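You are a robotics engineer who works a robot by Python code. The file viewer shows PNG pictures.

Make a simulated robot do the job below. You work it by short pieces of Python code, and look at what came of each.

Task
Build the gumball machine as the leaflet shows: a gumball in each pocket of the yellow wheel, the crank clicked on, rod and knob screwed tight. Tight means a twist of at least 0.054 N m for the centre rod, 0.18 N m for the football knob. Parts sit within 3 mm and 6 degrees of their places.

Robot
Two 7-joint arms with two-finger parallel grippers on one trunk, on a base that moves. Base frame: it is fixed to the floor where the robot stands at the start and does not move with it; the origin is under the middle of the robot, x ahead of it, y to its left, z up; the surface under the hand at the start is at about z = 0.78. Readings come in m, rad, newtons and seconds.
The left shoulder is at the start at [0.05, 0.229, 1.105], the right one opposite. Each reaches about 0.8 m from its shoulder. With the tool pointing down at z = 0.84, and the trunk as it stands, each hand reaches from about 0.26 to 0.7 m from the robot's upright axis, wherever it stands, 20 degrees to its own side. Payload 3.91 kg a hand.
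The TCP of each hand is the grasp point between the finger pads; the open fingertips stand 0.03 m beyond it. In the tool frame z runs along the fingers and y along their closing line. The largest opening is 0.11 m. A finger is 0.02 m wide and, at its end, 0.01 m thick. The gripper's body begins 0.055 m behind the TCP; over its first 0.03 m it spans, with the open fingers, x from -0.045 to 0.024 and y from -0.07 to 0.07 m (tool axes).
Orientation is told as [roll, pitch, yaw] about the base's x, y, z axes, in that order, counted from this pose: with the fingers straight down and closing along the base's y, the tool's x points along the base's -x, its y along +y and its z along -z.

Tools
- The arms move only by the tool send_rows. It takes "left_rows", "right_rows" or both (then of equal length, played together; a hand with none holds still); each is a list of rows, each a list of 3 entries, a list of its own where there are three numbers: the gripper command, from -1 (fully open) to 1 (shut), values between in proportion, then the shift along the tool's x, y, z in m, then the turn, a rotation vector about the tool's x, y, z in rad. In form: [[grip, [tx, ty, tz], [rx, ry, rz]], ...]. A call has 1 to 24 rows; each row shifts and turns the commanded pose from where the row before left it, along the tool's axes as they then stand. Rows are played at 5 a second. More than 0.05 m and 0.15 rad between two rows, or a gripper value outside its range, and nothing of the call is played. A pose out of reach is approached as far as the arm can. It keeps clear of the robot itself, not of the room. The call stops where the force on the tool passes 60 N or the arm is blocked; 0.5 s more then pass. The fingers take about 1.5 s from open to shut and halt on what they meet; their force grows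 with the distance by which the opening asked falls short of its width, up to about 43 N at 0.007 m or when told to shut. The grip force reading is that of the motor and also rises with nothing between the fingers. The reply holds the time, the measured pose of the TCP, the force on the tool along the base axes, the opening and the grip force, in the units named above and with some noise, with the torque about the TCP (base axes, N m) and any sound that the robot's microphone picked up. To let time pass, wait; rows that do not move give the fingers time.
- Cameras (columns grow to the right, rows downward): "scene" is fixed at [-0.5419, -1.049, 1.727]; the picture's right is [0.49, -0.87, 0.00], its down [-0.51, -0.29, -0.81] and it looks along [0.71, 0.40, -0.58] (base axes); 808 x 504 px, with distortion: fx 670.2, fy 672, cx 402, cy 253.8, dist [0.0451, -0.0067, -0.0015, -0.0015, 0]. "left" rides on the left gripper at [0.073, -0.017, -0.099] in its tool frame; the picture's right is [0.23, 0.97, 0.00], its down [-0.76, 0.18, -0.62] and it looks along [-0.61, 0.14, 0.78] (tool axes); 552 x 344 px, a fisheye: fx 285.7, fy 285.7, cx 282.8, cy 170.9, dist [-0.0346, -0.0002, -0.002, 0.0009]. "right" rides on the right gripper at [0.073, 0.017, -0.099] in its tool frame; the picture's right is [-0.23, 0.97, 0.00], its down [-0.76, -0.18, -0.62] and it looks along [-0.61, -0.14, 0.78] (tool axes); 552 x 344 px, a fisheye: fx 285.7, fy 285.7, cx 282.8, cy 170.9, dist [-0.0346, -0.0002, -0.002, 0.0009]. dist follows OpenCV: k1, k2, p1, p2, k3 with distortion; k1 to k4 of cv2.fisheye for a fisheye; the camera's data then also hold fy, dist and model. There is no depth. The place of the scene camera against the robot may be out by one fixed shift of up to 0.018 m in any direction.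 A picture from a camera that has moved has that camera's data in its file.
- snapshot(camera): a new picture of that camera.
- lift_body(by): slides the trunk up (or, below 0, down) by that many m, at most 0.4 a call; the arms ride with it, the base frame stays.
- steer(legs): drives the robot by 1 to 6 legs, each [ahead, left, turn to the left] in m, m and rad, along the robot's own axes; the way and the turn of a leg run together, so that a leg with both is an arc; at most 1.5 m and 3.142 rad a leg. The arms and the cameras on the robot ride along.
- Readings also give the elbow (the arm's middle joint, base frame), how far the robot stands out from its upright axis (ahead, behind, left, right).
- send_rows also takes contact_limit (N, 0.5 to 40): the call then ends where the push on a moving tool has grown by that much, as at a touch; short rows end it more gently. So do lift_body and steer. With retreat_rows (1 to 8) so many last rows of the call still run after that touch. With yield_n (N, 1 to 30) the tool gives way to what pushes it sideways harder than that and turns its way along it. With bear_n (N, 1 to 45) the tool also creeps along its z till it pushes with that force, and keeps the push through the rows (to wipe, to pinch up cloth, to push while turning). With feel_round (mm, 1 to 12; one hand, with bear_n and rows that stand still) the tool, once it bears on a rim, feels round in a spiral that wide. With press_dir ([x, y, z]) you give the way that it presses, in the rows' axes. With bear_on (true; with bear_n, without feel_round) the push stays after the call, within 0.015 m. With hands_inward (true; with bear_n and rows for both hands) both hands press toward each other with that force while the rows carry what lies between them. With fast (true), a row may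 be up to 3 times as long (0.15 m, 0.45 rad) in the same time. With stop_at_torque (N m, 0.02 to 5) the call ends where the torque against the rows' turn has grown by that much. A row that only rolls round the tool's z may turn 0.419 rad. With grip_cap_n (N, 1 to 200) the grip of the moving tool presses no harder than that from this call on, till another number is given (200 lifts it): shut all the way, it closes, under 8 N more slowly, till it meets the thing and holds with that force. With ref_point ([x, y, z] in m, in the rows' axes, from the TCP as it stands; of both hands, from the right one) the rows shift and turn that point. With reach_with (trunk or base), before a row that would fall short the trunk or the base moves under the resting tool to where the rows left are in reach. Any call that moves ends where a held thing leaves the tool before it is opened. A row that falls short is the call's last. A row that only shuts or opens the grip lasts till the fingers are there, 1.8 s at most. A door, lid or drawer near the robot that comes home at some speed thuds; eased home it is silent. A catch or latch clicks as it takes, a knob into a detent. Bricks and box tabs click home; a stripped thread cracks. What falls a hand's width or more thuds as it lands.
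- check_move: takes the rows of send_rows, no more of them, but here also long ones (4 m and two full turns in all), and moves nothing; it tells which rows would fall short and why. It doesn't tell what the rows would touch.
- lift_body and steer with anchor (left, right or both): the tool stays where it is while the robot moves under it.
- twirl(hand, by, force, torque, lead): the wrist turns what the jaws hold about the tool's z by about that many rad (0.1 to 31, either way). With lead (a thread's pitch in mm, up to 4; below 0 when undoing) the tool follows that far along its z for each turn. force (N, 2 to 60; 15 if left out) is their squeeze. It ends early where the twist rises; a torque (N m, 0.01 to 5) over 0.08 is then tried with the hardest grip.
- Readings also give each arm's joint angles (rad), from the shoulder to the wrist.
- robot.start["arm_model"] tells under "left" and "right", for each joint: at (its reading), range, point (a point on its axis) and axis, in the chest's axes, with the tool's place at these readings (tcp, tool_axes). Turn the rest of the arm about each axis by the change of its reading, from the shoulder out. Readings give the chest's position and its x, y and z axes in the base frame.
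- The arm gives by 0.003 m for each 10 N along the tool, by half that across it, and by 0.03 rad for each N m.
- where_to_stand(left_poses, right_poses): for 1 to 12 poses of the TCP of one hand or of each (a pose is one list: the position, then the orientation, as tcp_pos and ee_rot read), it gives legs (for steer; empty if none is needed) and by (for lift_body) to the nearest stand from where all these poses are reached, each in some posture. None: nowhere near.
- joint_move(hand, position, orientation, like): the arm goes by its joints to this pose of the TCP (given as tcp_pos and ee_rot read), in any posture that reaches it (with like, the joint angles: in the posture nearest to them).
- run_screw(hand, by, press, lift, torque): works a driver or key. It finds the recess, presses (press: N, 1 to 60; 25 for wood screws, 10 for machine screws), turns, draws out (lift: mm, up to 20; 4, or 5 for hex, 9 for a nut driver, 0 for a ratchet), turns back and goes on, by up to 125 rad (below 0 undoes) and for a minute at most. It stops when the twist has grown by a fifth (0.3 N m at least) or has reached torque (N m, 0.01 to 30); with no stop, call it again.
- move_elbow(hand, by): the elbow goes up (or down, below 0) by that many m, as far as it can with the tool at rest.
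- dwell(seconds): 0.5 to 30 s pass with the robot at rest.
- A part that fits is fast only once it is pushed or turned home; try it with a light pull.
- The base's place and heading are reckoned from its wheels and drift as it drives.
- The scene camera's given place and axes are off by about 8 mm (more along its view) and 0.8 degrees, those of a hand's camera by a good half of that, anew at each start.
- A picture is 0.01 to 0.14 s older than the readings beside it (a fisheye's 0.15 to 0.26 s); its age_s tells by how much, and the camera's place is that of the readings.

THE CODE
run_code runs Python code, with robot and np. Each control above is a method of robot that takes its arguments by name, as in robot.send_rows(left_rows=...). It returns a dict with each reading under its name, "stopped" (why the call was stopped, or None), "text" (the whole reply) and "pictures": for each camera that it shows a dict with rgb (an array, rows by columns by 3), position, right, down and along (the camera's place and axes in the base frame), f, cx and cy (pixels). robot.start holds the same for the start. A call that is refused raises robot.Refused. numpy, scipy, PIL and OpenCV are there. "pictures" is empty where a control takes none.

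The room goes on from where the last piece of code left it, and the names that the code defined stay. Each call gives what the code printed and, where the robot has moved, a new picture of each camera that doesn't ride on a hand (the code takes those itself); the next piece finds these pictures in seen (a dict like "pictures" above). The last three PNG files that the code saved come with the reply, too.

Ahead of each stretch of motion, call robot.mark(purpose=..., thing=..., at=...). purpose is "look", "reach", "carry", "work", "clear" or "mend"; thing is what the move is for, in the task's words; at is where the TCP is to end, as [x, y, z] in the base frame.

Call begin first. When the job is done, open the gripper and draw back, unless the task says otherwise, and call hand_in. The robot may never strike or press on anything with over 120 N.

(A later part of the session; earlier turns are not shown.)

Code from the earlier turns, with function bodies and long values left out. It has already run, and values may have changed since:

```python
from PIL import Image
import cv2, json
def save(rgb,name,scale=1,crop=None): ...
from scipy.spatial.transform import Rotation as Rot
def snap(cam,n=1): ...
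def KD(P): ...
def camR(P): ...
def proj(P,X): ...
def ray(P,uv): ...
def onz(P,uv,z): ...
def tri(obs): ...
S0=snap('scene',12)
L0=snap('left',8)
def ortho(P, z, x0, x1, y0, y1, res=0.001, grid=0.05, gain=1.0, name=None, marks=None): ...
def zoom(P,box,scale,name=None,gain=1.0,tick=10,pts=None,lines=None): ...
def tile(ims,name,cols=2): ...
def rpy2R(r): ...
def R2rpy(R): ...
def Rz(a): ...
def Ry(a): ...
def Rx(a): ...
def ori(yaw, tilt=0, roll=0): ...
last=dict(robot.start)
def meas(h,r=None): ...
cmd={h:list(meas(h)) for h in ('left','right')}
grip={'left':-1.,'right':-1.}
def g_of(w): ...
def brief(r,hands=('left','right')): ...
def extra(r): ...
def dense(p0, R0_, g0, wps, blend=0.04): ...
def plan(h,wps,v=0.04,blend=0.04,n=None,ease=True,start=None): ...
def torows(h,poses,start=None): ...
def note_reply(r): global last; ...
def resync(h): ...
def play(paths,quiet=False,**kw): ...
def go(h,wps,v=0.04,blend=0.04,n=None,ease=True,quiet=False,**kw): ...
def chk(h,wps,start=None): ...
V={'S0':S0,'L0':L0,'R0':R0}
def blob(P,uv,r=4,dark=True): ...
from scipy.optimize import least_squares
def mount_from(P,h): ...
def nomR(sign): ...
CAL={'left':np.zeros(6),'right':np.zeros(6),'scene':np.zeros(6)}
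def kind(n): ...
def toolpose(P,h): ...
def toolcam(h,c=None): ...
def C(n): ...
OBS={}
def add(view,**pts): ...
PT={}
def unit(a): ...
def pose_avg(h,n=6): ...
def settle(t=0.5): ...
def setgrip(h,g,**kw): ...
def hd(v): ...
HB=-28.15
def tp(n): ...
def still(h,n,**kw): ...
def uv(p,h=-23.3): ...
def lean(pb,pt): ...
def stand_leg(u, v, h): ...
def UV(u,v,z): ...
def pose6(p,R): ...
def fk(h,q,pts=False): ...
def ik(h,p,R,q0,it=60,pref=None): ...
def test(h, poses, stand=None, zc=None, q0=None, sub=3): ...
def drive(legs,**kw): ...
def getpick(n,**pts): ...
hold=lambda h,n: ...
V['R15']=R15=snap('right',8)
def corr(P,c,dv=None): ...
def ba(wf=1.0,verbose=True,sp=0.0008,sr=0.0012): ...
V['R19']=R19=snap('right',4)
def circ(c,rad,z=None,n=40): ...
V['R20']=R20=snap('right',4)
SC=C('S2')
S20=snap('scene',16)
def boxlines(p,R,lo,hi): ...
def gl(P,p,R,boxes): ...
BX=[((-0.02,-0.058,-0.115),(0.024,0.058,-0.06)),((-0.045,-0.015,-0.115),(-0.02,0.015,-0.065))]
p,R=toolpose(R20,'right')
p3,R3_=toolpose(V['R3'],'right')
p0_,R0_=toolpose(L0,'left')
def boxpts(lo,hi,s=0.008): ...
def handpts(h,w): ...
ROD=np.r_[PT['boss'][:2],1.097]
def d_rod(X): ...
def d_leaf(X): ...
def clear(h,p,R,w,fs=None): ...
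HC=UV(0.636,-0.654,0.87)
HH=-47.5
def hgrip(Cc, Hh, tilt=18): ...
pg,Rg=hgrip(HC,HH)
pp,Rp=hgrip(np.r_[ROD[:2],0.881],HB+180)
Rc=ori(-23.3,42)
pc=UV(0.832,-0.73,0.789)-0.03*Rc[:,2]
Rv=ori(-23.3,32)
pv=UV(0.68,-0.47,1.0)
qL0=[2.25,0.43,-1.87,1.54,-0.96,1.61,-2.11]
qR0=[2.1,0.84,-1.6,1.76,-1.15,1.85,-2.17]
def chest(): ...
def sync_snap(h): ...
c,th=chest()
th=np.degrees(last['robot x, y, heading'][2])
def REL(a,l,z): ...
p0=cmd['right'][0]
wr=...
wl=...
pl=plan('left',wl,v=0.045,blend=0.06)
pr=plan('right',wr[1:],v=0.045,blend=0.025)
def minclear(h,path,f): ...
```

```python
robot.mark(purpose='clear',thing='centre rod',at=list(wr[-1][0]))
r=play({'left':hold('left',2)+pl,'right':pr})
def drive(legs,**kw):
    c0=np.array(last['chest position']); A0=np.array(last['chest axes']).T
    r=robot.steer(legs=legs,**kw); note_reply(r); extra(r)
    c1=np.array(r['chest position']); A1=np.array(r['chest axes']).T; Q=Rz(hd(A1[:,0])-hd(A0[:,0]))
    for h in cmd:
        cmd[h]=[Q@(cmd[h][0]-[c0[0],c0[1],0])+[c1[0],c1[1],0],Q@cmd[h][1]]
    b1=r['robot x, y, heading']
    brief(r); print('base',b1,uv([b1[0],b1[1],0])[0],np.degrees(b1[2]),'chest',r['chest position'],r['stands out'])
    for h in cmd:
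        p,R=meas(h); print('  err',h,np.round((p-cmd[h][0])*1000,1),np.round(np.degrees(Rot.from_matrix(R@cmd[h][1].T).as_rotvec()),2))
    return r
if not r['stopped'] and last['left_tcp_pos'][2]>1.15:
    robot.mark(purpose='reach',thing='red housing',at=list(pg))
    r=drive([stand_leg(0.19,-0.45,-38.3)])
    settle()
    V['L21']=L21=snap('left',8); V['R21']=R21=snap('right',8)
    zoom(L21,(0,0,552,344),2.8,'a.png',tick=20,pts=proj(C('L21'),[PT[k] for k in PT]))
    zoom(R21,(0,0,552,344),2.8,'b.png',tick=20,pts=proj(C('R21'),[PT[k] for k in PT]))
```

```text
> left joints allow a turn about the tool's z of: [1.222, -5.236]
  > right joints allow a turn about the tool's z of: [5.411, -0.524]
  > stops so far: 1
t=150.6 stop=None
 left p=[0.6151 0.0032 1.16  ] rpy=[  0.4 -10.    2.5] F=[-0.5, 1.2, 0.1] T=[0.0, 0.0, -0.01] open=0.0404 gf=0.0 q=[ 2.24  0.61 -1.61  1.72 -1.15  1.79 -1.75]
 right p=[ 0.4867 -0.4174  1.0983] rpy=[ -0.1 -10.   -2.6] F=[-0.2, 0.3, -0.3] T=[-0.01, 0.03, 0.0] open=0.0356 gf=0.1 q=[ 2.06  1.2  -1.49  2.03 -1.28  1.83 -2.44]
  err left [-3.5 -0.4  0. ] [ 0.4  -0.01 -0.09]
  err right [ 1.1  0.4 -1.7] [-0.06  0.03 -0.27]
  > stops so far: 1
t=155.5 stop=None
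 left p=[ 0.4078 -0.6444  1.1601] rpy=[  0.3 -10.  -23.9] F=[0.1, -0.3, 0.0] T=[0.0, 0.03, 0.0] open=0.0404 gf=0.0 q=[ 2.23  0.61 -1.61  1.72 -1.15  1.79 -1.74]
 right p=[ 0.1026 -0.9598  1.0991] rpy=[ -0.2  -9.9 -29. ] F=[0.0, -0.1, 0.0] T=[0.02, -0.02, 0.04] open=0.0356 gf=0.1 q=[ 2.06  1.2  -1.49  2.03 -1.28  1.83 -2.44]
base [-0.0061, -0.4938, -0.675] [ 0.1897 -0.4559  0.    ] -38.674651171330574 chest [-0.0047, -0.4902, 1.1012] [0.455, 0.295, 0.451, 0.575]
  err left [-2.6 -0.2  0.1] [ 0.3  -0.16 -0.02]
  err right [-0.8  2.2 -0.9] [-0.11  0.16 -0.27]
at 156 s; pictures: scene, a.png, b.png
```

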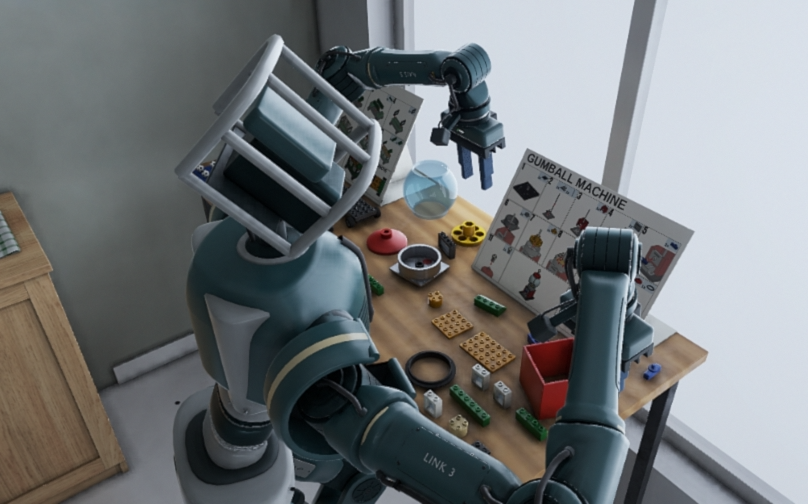

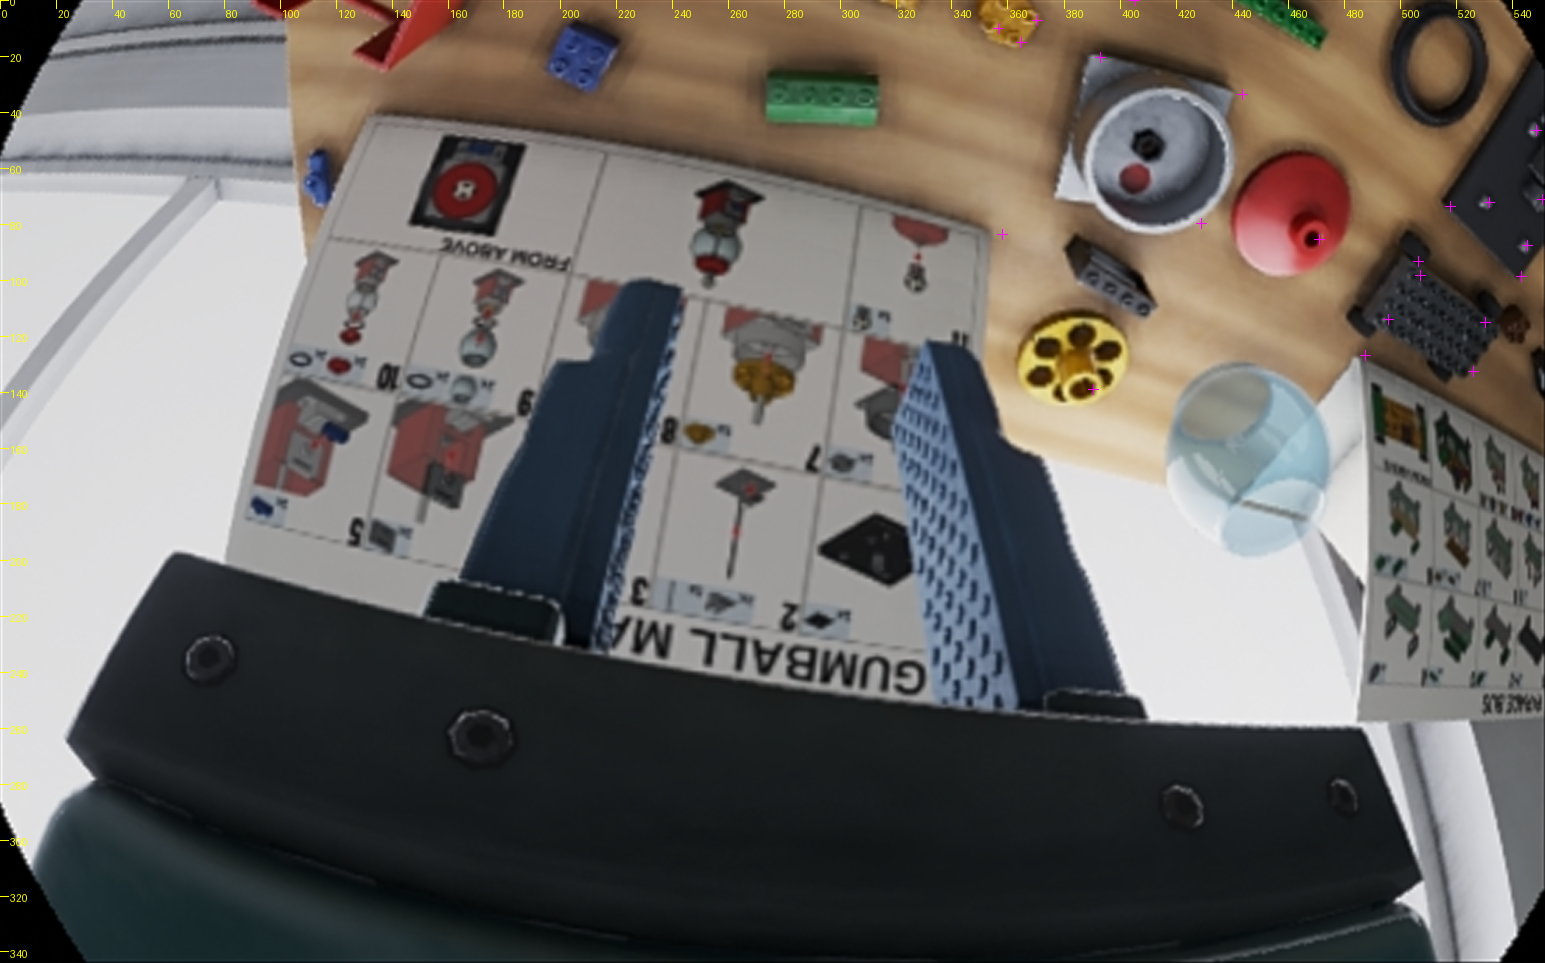

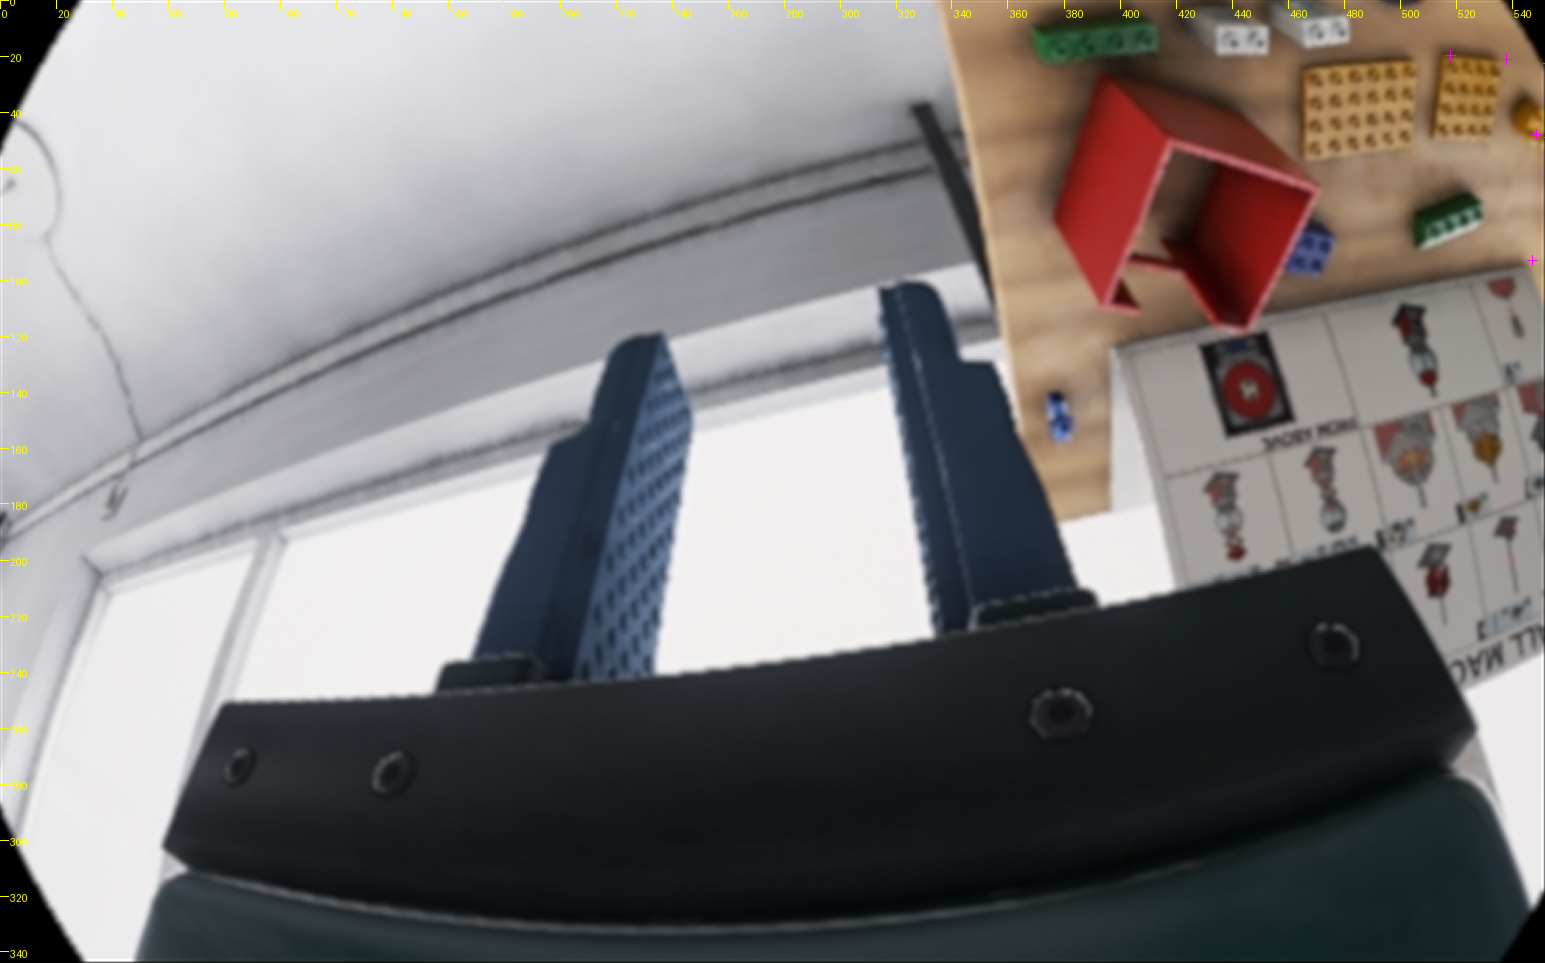

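```python
OFF={'R':np.eye(3),'t':np.zeros(3)}
def xf(P,R,t):
    Q=dict(P); Q['position']=R@P['position']+t
    for k in ('right','down','along'): Q[k]=R@P[k]
    return Q
_snap0=snap
def snap(cam,n=1):
    P=_snap0(cam,n)
    return P if cam=='scene' else xf(P,OFF['R'],OFF['t'])
def meas(h,r=None):
    r=r or last
    return OFF['R']@np.array(r[h+'_tcp_pos'],float)+OFF['t'],OFF['R']@rpy2R(r[h+'_ee_rot'])
def W2O(p): return [float(x) for x in OFF['R'].T@(np.array(p)-OFF['t'])]
def chestW(r=None):
    r=r or last; return OFF['R']@np.array(r['chest position'])+OFF['t'],OFF['R']@np.array(r['chest axes']).T
def REL(a,l,z):
    c,A=chestW(); return np.r_[(c+a*A[:,0]+l*A[:,1])[:2],z]
def sync_snap(h):
    p,R=meas(h); p2,R2=toolpose(snap(h),h)
    cmd[h]=[(p+p2)/2,R@Rot.from_rotvec(0.5*Rot.from_matrix(R.T@R2).as_rotvec()).as_matrix()]
    grip[h]=g_of(last[h+'_opening']) if last[h+'_grip_force']<3 else grip[h]
def reloc(obs,apply=True,views=None):
    # obs: {view:{point:(u,v)}}; fits a floor shift and turn of the present stand
    c=chestW()[0]*[1,1,0]
    def T(x): R=Rz(np.degrees(x[2])); return R,c+[x[0],x[1],0]-R@c
    def f(x):
        R,t=T(x); res=[]
        for v,d in obs.items():
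            P=corr(xf(V[v],R,t),CAL[kind(v)]); res.append((proj(P,[PT[k] for k in d])-np.array(list(d.values()))).ravel())
        return np.concatenate(res+[x/np.array([0.03,0.03,0.02])*0.5])
    s=least_squares(f,np.zeros(3),loss='soft_l1',x_scale=0.001); R,t=T(s.x)
    print('shift mm',np.round(s.x[:2]*1000,1),'turn deg',round(np.degrees(s.x[2]),2),'res',np.round(s.fun[:-3],1))
    if apply:
        for v in (views or obs): V[v]=xf(V[v],R,t)
        OFF['R'],OFF['t']=R@OFF['R'],R@OFF['t']+t
        for h in cmd: cmd[h]=[R@cmd[h][0]+t,R@cmd[h][1]]
def stand_leg(u,v,h):
    c,A=chestW(); th=np.radians(hd(A[:,0])); T=u*unit(-23.3)+v*unit(66.7); d=Rz(-np.degrees(th))@(T-c*[1,1,0]); a=np.radians(h)-th
    if abs(a)<1e-3: return [float(d[0]),float(d[1]),float(a)]
    M=np.array([[np.sin(a),-(1-np.cos(a))],[1-np.cos(a),np.sin(a)]])/a
    s=np.linalg.solve(M,d[:2]); return [float(s[0]),float(s[1]),float(a)]
def drive(legs,**kw):
    c0,A0=chestW()
    r=robot.steer(legs=legs,**kw); note_reply(r); extra(r)
    c1,A1=chestW(); Q=Rz(hd(A1[:,0])-hd(A0[:,0]))
    for h in cmd: cmd[h]=[Q@(cmd[h][0]-c0*[1,1,0])+c1*[1,1,0],Q@cmd[h][1]]
    brief(r); print('stand',uv(c1)[0],hd(A1[:,0]),r['stands out'])
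    for h in cmd:
        p,R=meas(h); print('  err',h,np.round((p-cmd[h][0])*1000,1),np.round(np.degrees(Rot.from_matrix(R@cmd[h][1].T).as_rotvec()),2))
    return r
def test(h,poses,stand=None,zc=None,q0=None,sub=3):
    if stand is None:
        c,Rb=chestW()
        if zc: c[2]=zc
    else: c=UV(stand[0],stand[1],zc or 1.102); Rb=Rz(stand[2])
    q=np.array(q0 if q0 is not None else last[h+'_joint angles']); p0,R0_=fk(h,q)
    for w in poses:
        p,R=w[0],w[1]
        p1=Rb.T@(np.array(p)-c); R1_=Rb.T@R; rv=Rot.from_matrix(R0_.T@R1_).as_rotvec()
        for s in np.linspace(0,1,sub+1)[1:]:
            q,e,a=ik(h,p0+(p1-p0)*s,R0_@Rot.from_rotvec(rv*s).as_matrix(),q,it=25 if s<1 else 50)
        p0,R0_=p1,R1_
        el=Rb@fk(h,q,True)[2][3]+c
        print(h,np.round(uv(p)[0],3),'q',np.round(q,2),'err %.1fmm %.1fdeg'%(e*1000,a),'elbow',np.round(uv(el)[0],2))
    return q
reloc({'L21':dict(hopNR=(389,19.3),hopNL=(440.3,31.8),lid=(468.2,85.2),hub=(386,138.5),leaf=(354.5,82.5),pBR=(530.5,72.3),bus=(484.5,127)),'R21':dict(o2=(514,19.8),o1=(535.3,21))})
sync_snap('left'); sync_snap('right')
zoom(V['R21'],(365,15,485,170),8,'a.png',gain=1.3)
```

```text
shift mm [2.7 3.9] turn deg 0.43 res [-0.2 -0.4 -0.   0.6 -0.1 -0.4  0.4  0.  -0.8  0.3 -0.9 -0.1  0.5 -0.2  1.6 -0.3  0.4  0.2]
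at 156 s; pictures: a.png
```

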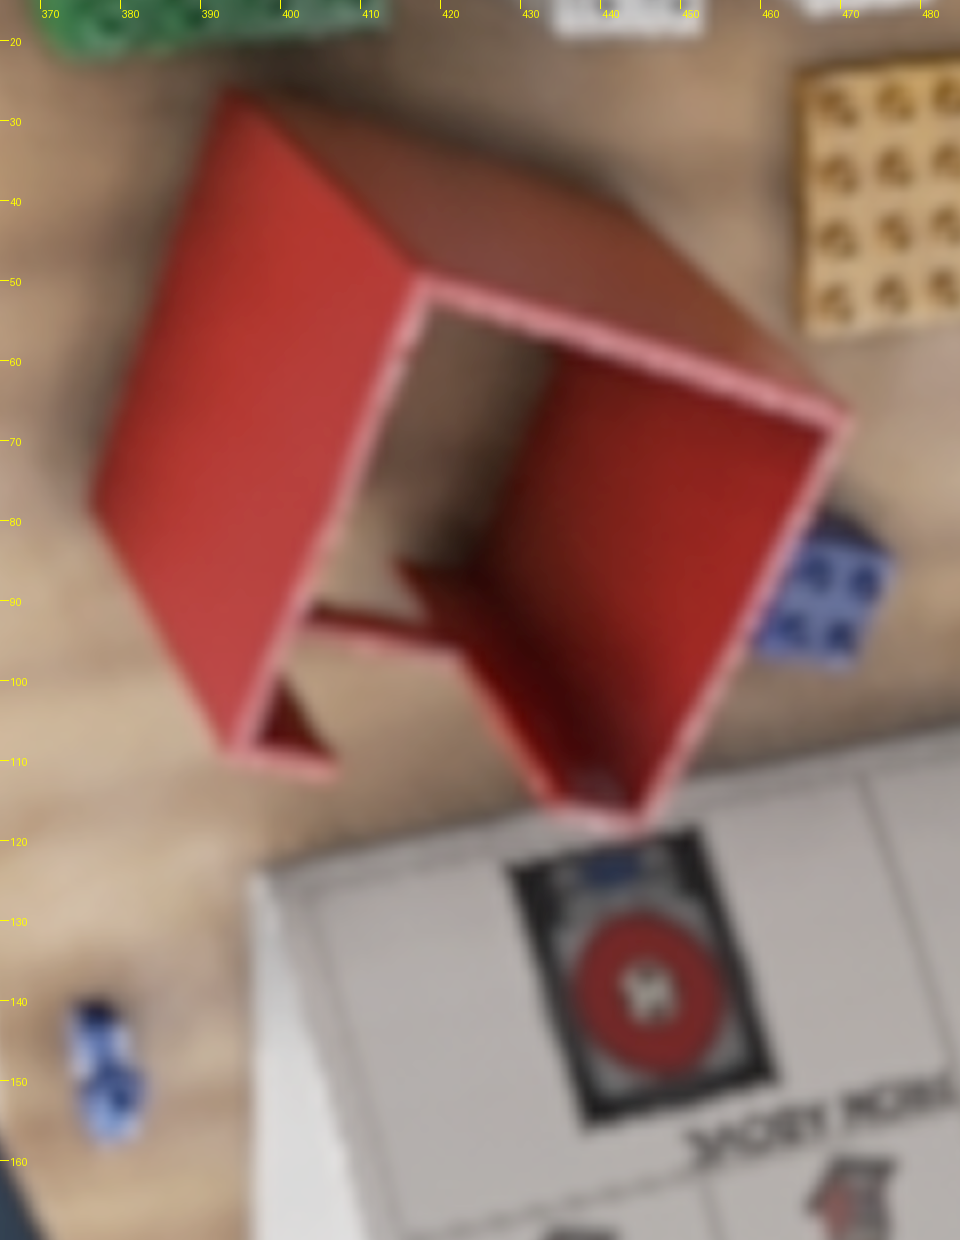

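```python
add('R21',htNR=(417,48.3),htNL=(472,66.5),htFL=(445.5,119.5),htFR=(391.8,110),hbNR=(393,25.5),hbFR=(376,78.5))
add('S2',htNL=(523,345.5),htNR=(544,384.8),htFR=(597.5,374.7),htFL=(572.5,337.3),hbNR=(538,419.3),hbFR=(590,409.8))
H={}
for k in ('htNR','htNL','htFL','htFR','hbNR','hbFR'):
    H[k],e=tri([(C(v),px) for v,px in OBS[k].items()]); print(k,uv(H[k])[0],e)
print([np.linalg.norm(H[a]-H[b]) for a,b in (('htNR','htNL'),('htNL','htFL'),('htFL','htFR'),('htFR','htNR'))],hd(H['htFR']-H['htNR']),hd(H['htFL']-H['htNL']),hd(H['htNL']-H['htNR'])-90,hd(H['htFL']-H['htFR'])-90)
X,e=tri([(C('R21'),(378.7,151.3)),(SC,(654.2,367.3))]); print('crank',uv(X),e)
Rv=ori(-23.3,41); pv=UV(0.775,-0.46,0.985)
clear('left',pv,Rv,0.1)
chk('left',[(pv,Rv)])
robot.mark(purpose='look',thing='gumball machine leaflet',at=W2O(pv))
r=go('left',[(pv,Rv,g_of(0.10))],v=0.04)
settle()
V['L22']=L22=snap('left',16)
def leafimg(P,name,res=0.00028,gain=1.35,box=(-0.262,-0.69,0.305,0.0)):
    vs=np.arange(box[0],box[1],-res); ss=np.arange(box[2],box[3],-res); Sg,Vg=np.meshgrid(ss,vs,indexing='ij')
    pts=np.outer(0.776+0.5*Sg.ravel(),unit(-23.3))+np.outer(Vg.ravel(),unit(66.7)); pts[:,2]=0.78+0.866*Sg.ravel()
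    q=proj(P,pts).astype(np.float32)
    im=cv2.remap(P['rgb'],q[:,0].reshape(Sg.shape),q[:,1].reshape(Sg.shape),cv2.INTER_LANCZOS4)
    im=np.clip(255*(im/255.)**(1/gain),0,255).astype(np.uint8); I=Image.fromarray(im)
    if name: I.save(name)
    return I
leafimg(C('L22'),'a.png')
```

```text
htNR [ 0.5659 -0.682   0.8761] [array([-0.2,  0.2]), array([-0.2, -0. ])]
htNL [ 0.6099 -0.5902  0.8719] [array([0., 0.]), array([0., 0.])]
htFL [ 0.6649 -0.6526  0.907 ] [array([-0.2, -0.2]), array([ 0. , -0.2])]
htFR [ 0.6473 -0.7265  0.8848] [array([0. , 0.3]), array([-0.1,  0.2])]
hbNR [ 0.57   -0.6786  0.7828] [array([ 0.3, -0.3]), array([0.4, 0.1])]
hbFR [ 0.6579 -0.7204  0.7849] [array([ 0. , -0.1]), array([ 0.1, -0. ])]
[np.float64(0.10189243180510546), np.float64(0.09023576850669132), np.float64(0.07914929018597427), np.float64(0.09318827963969492)] -51.922385116722026 -71.87068793502857 -48.918141349653744 -36.68742881463792
crank [[ 0.8193 -0.7333  0.799 ]] [array([0.6, 1.1]), array([-0.4,  1.2])]
 | rod: body 554 block 602 cam 597 fing 560 wrist 564 | leaf: body 146 block 140 cam 201 fing 70 wrist 184 | table: body 231 block 260 cam 206 fing 176 wrist 256
every row is in reach
  > left joints allow a turn about the tool's z of: [1.571, -5.236]
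  > stops so far: 1
t=157.9 stop=None
 left p=[ 0.5269 -0.7365  0.9854] rpy=[ -0.2 -40.9 -23.7] F=[-0.6, 0.4, -0.6] T=[-0.02, 0.0, -0.01] open=0.1000 gf=0.0 q=[ 1.93  0.53 -1.93  1.77 -2.04  1.3  -1.54]
  err left [1.6 0.4 0.4] [-0.08  0.13 -0.1 ]
at 158 s; pictures: scene, a.png
```

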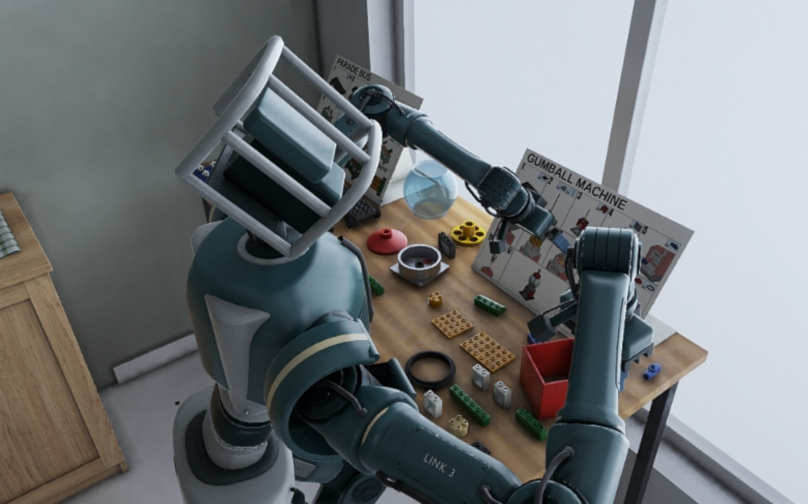

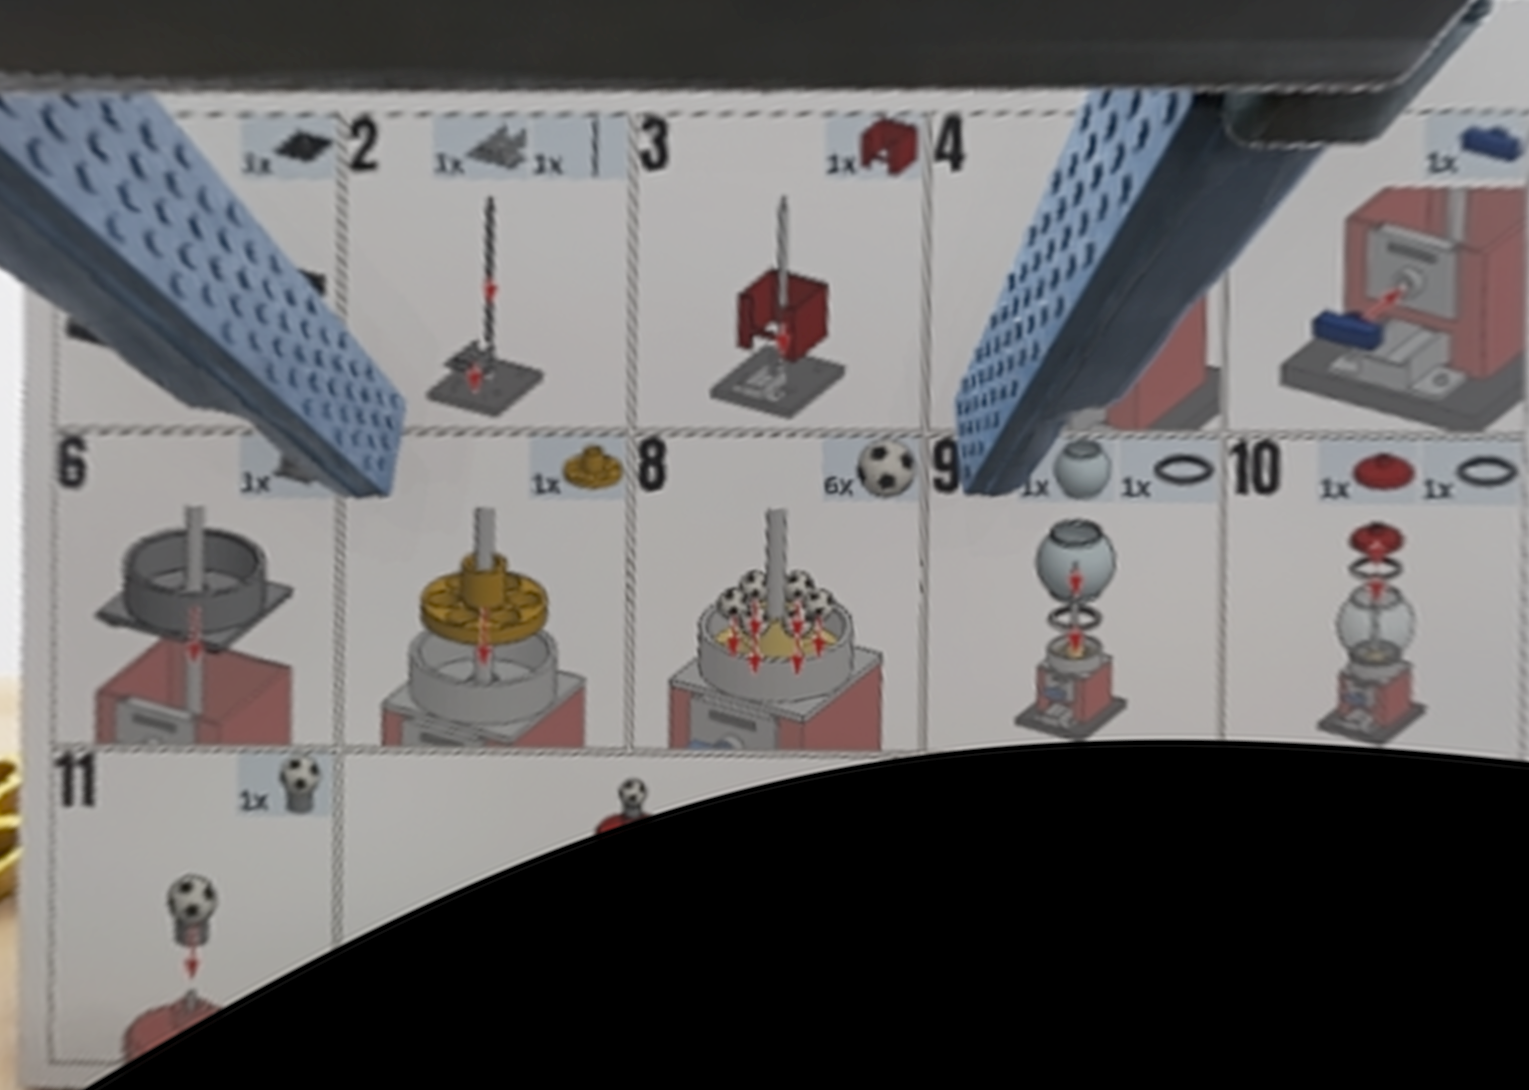

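```python
P=C('L22')
tile([leafimg(P,None,0.00011,1.5,(-0.275,-0.36,0.186,0.095)),leafimg(P,None,0.00011,1.5,(-0.355,-0.44,0.186,0.095)),leafimg(P,None,0.00011,1.5,(-0.435,-0.52,0.186,0.095)),leafimg(P,None,0.00011,1.5,(-0.605,-0.69,0.275,0.184))],'a.png')
leafimg(P,'b.png',0.00011,1.5,(-0.52,-0.69,0.186,0.095))
tile([leafimg(C('L21'),None,0.00013,1.5,(-0.52,-0.69,0.10,0.0)),leafimg(SC,None,0.00013,1.5,(-0.275,-0.44,0.186,0.095))],'c.png',1)
```

```text
at 158 s; pictures: a.png, b.png, c.png
```

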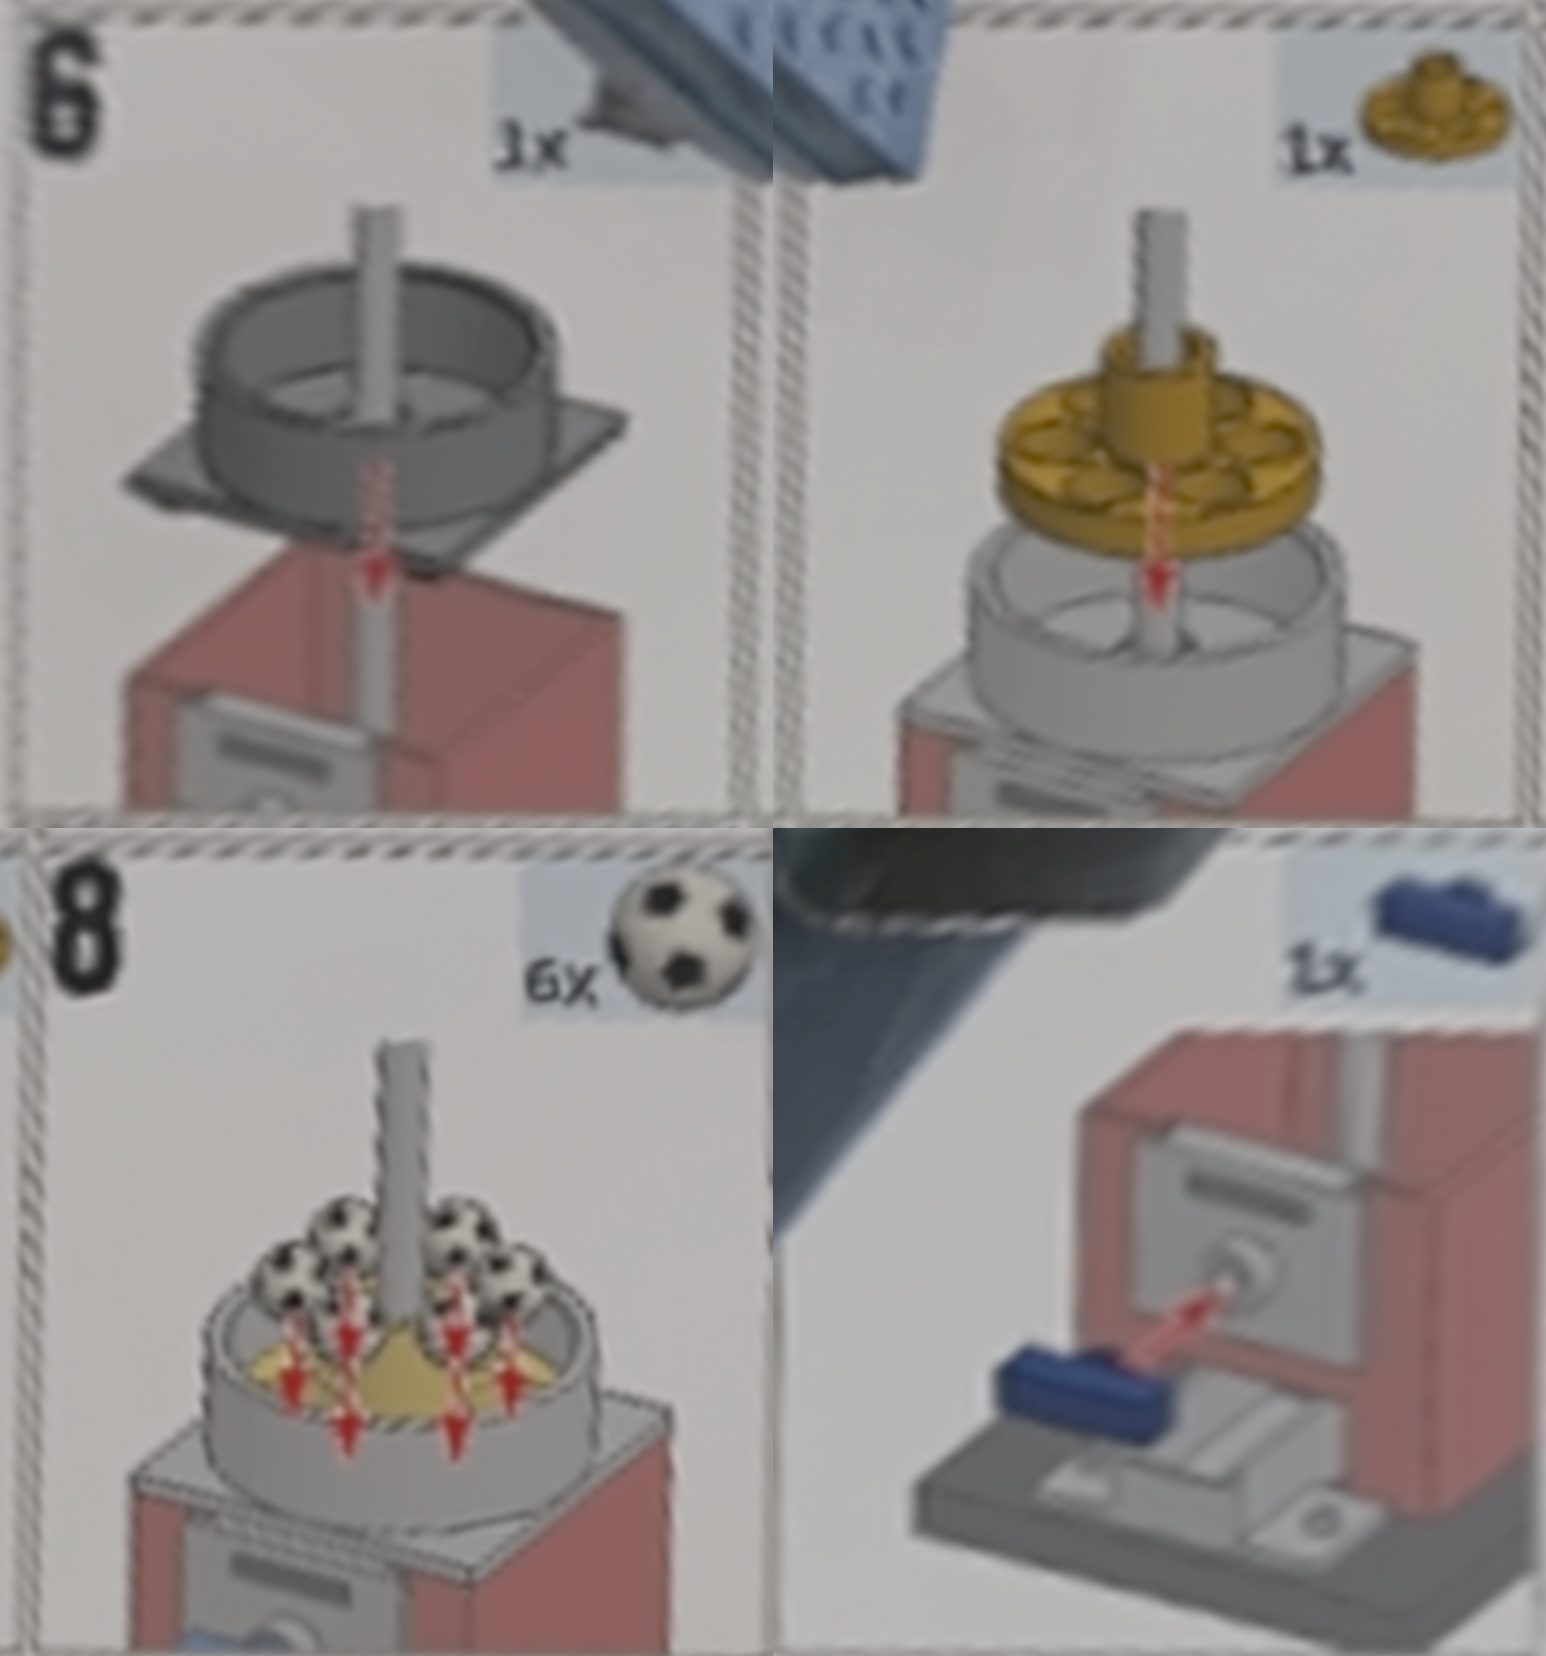

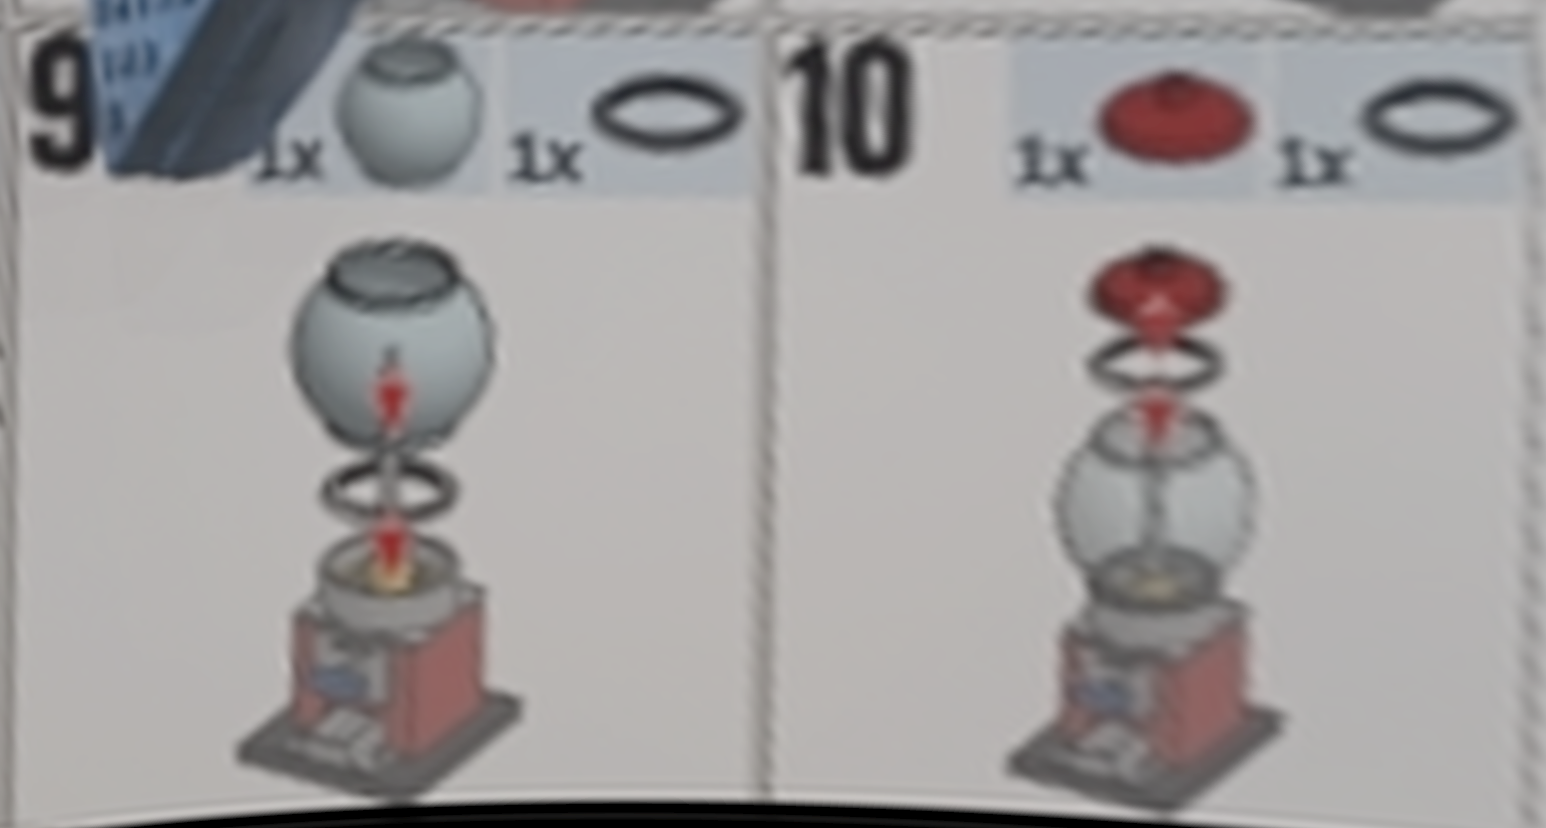

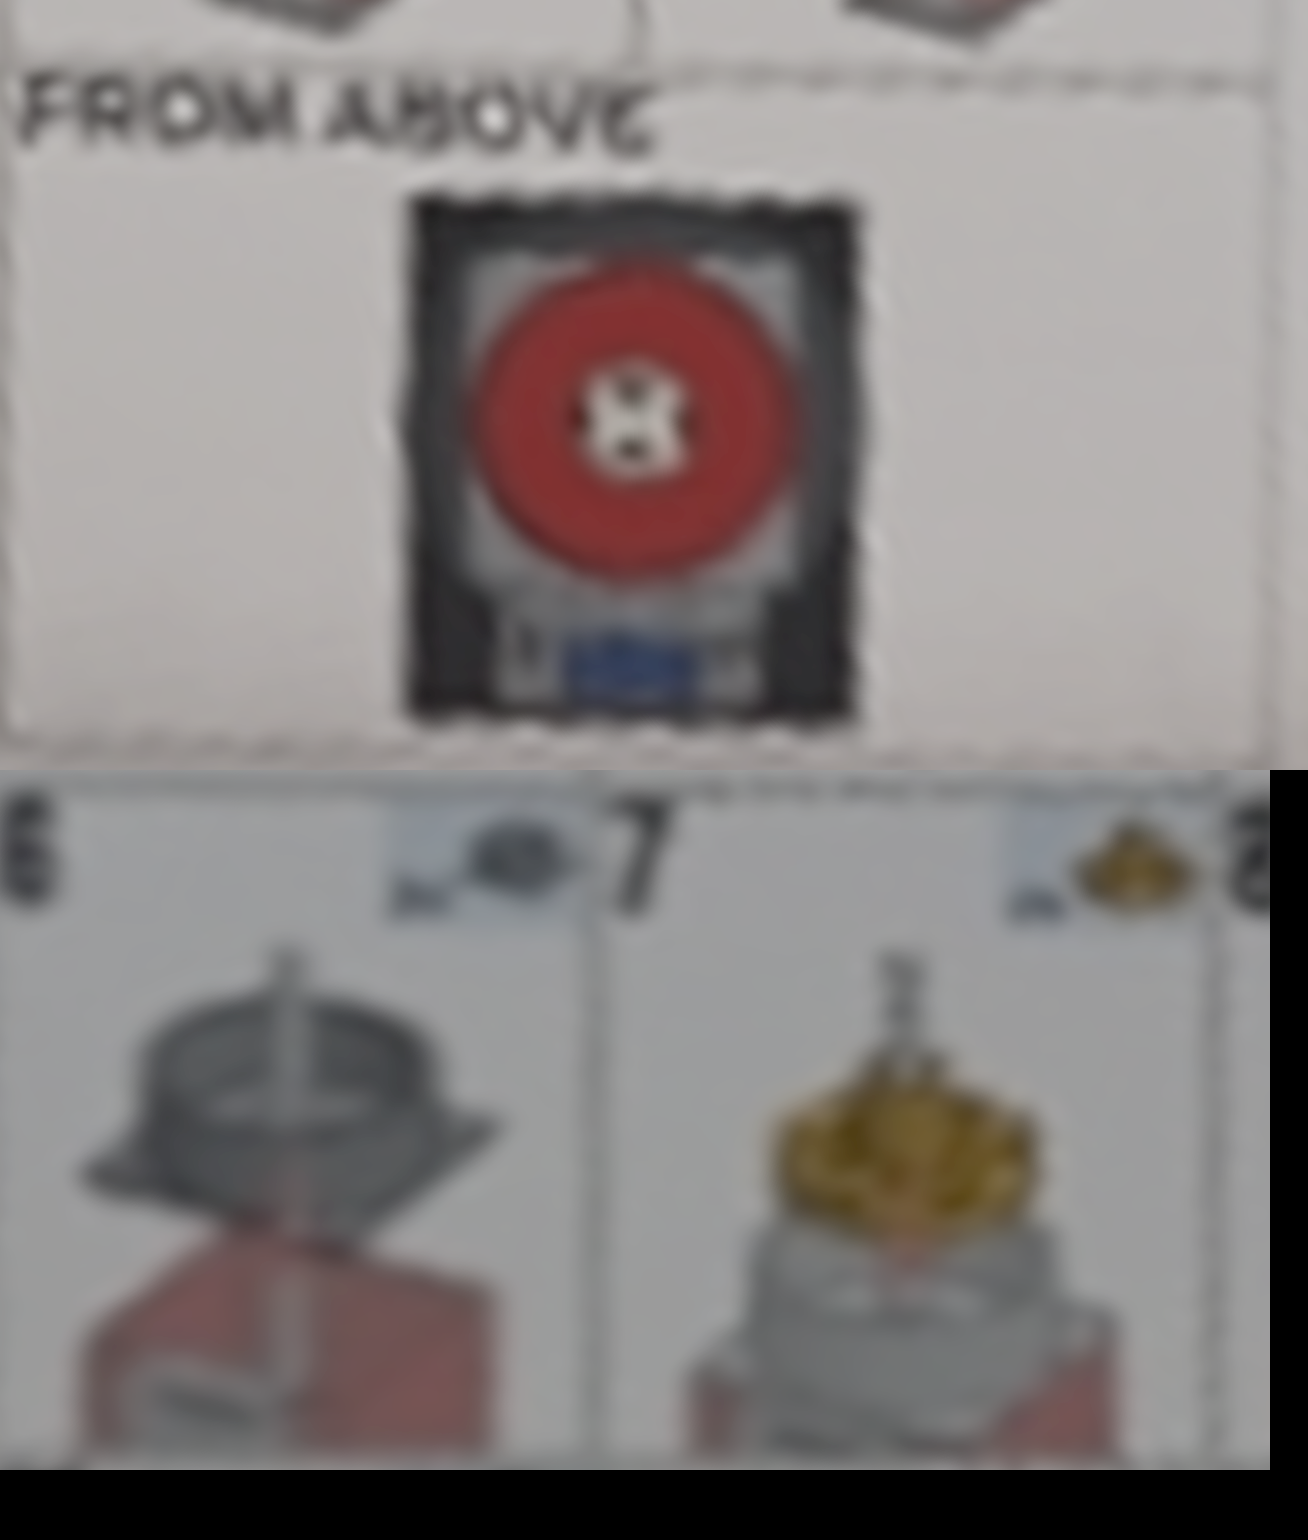

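```python
for z in (0.868,0.872):
    T=onz(C('R21'),[OBS[k]['R21'] for k in ('htNR','htNL','htFL','htFR')],z); print(uv(T),uv(T.mean(0)),[round(np.linalg.norm(T[i]-T[i-1]),4) for i in range(4)])
HC=UV(0.6355,-0.6535,0.871); HH=-47.3
pg,Rg=hgrip(HC,HH)
robot.mark(purpose='reach',thing='red housing',at=W2O(pg))
wl=[(UV(0.66,-0.56,1.0),ori(-36,25),g_of(0.06)),(pg-0.075*Rg[:,2],Rg,g_of(0.03))]
chk('left',wl+[(pg,Rg)])
r=go('left',wl,v=0.04)
settle()
V['L23']=L23=snap('left',8); V['R23']=R23=snap('right',6)
zoom(L23,(160,0,500,260),4.5,'a.png',tick=20,gain=1.3)
```

```text
[[ 0.5702 -0.6783  0.868 ]
 [ 0.6126 -0.5875  0.868 ]
 [ 0.704  -0.6294  0.868 ]
 [ 0.6612 -0.7217  0.868 ]] [[ 0.637  -0.6542  0.868 ]] [np.float64(0.1008), np.float64(0.1003), np.float64(0.1006), np.float64(0.1017)]
[[ 0.5679 -0.68    0.872 ]
 [ 0.6098 -0.5903  0.872 ]
 [ 0.7    -0.6318  0.872 ]
 [ 0.6578 -0.7228  0.872 ]] [[ 0.6339 -0.6562  0.872 ]] [np.float64(0.0995), np.float64(0.099), np.float64(0.0993), np.float64(0.1004)]
every row is in reach
  > left joints allow a turn about the tool's z of: [1.222, -4.712]
  > stops so far: 1
t=161.1 stop=None
 left p=[ 0.2491 -0.8469  0.9464] rpy=[  0.2 -17.9 -47.5] F=[0.5, -0.2, 0.9] T=[-0.03, -0.01, 0.08] open=0.0303 gf=0.0 q=[ 1.82 -0.08 -1.74  1.56 -1.63  1.37 -1.65]
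  err left [2.1 0.8 0.5] [ 0.24 -0.08  0.3 ]
at 162 s; pictures: scene, a.png
```

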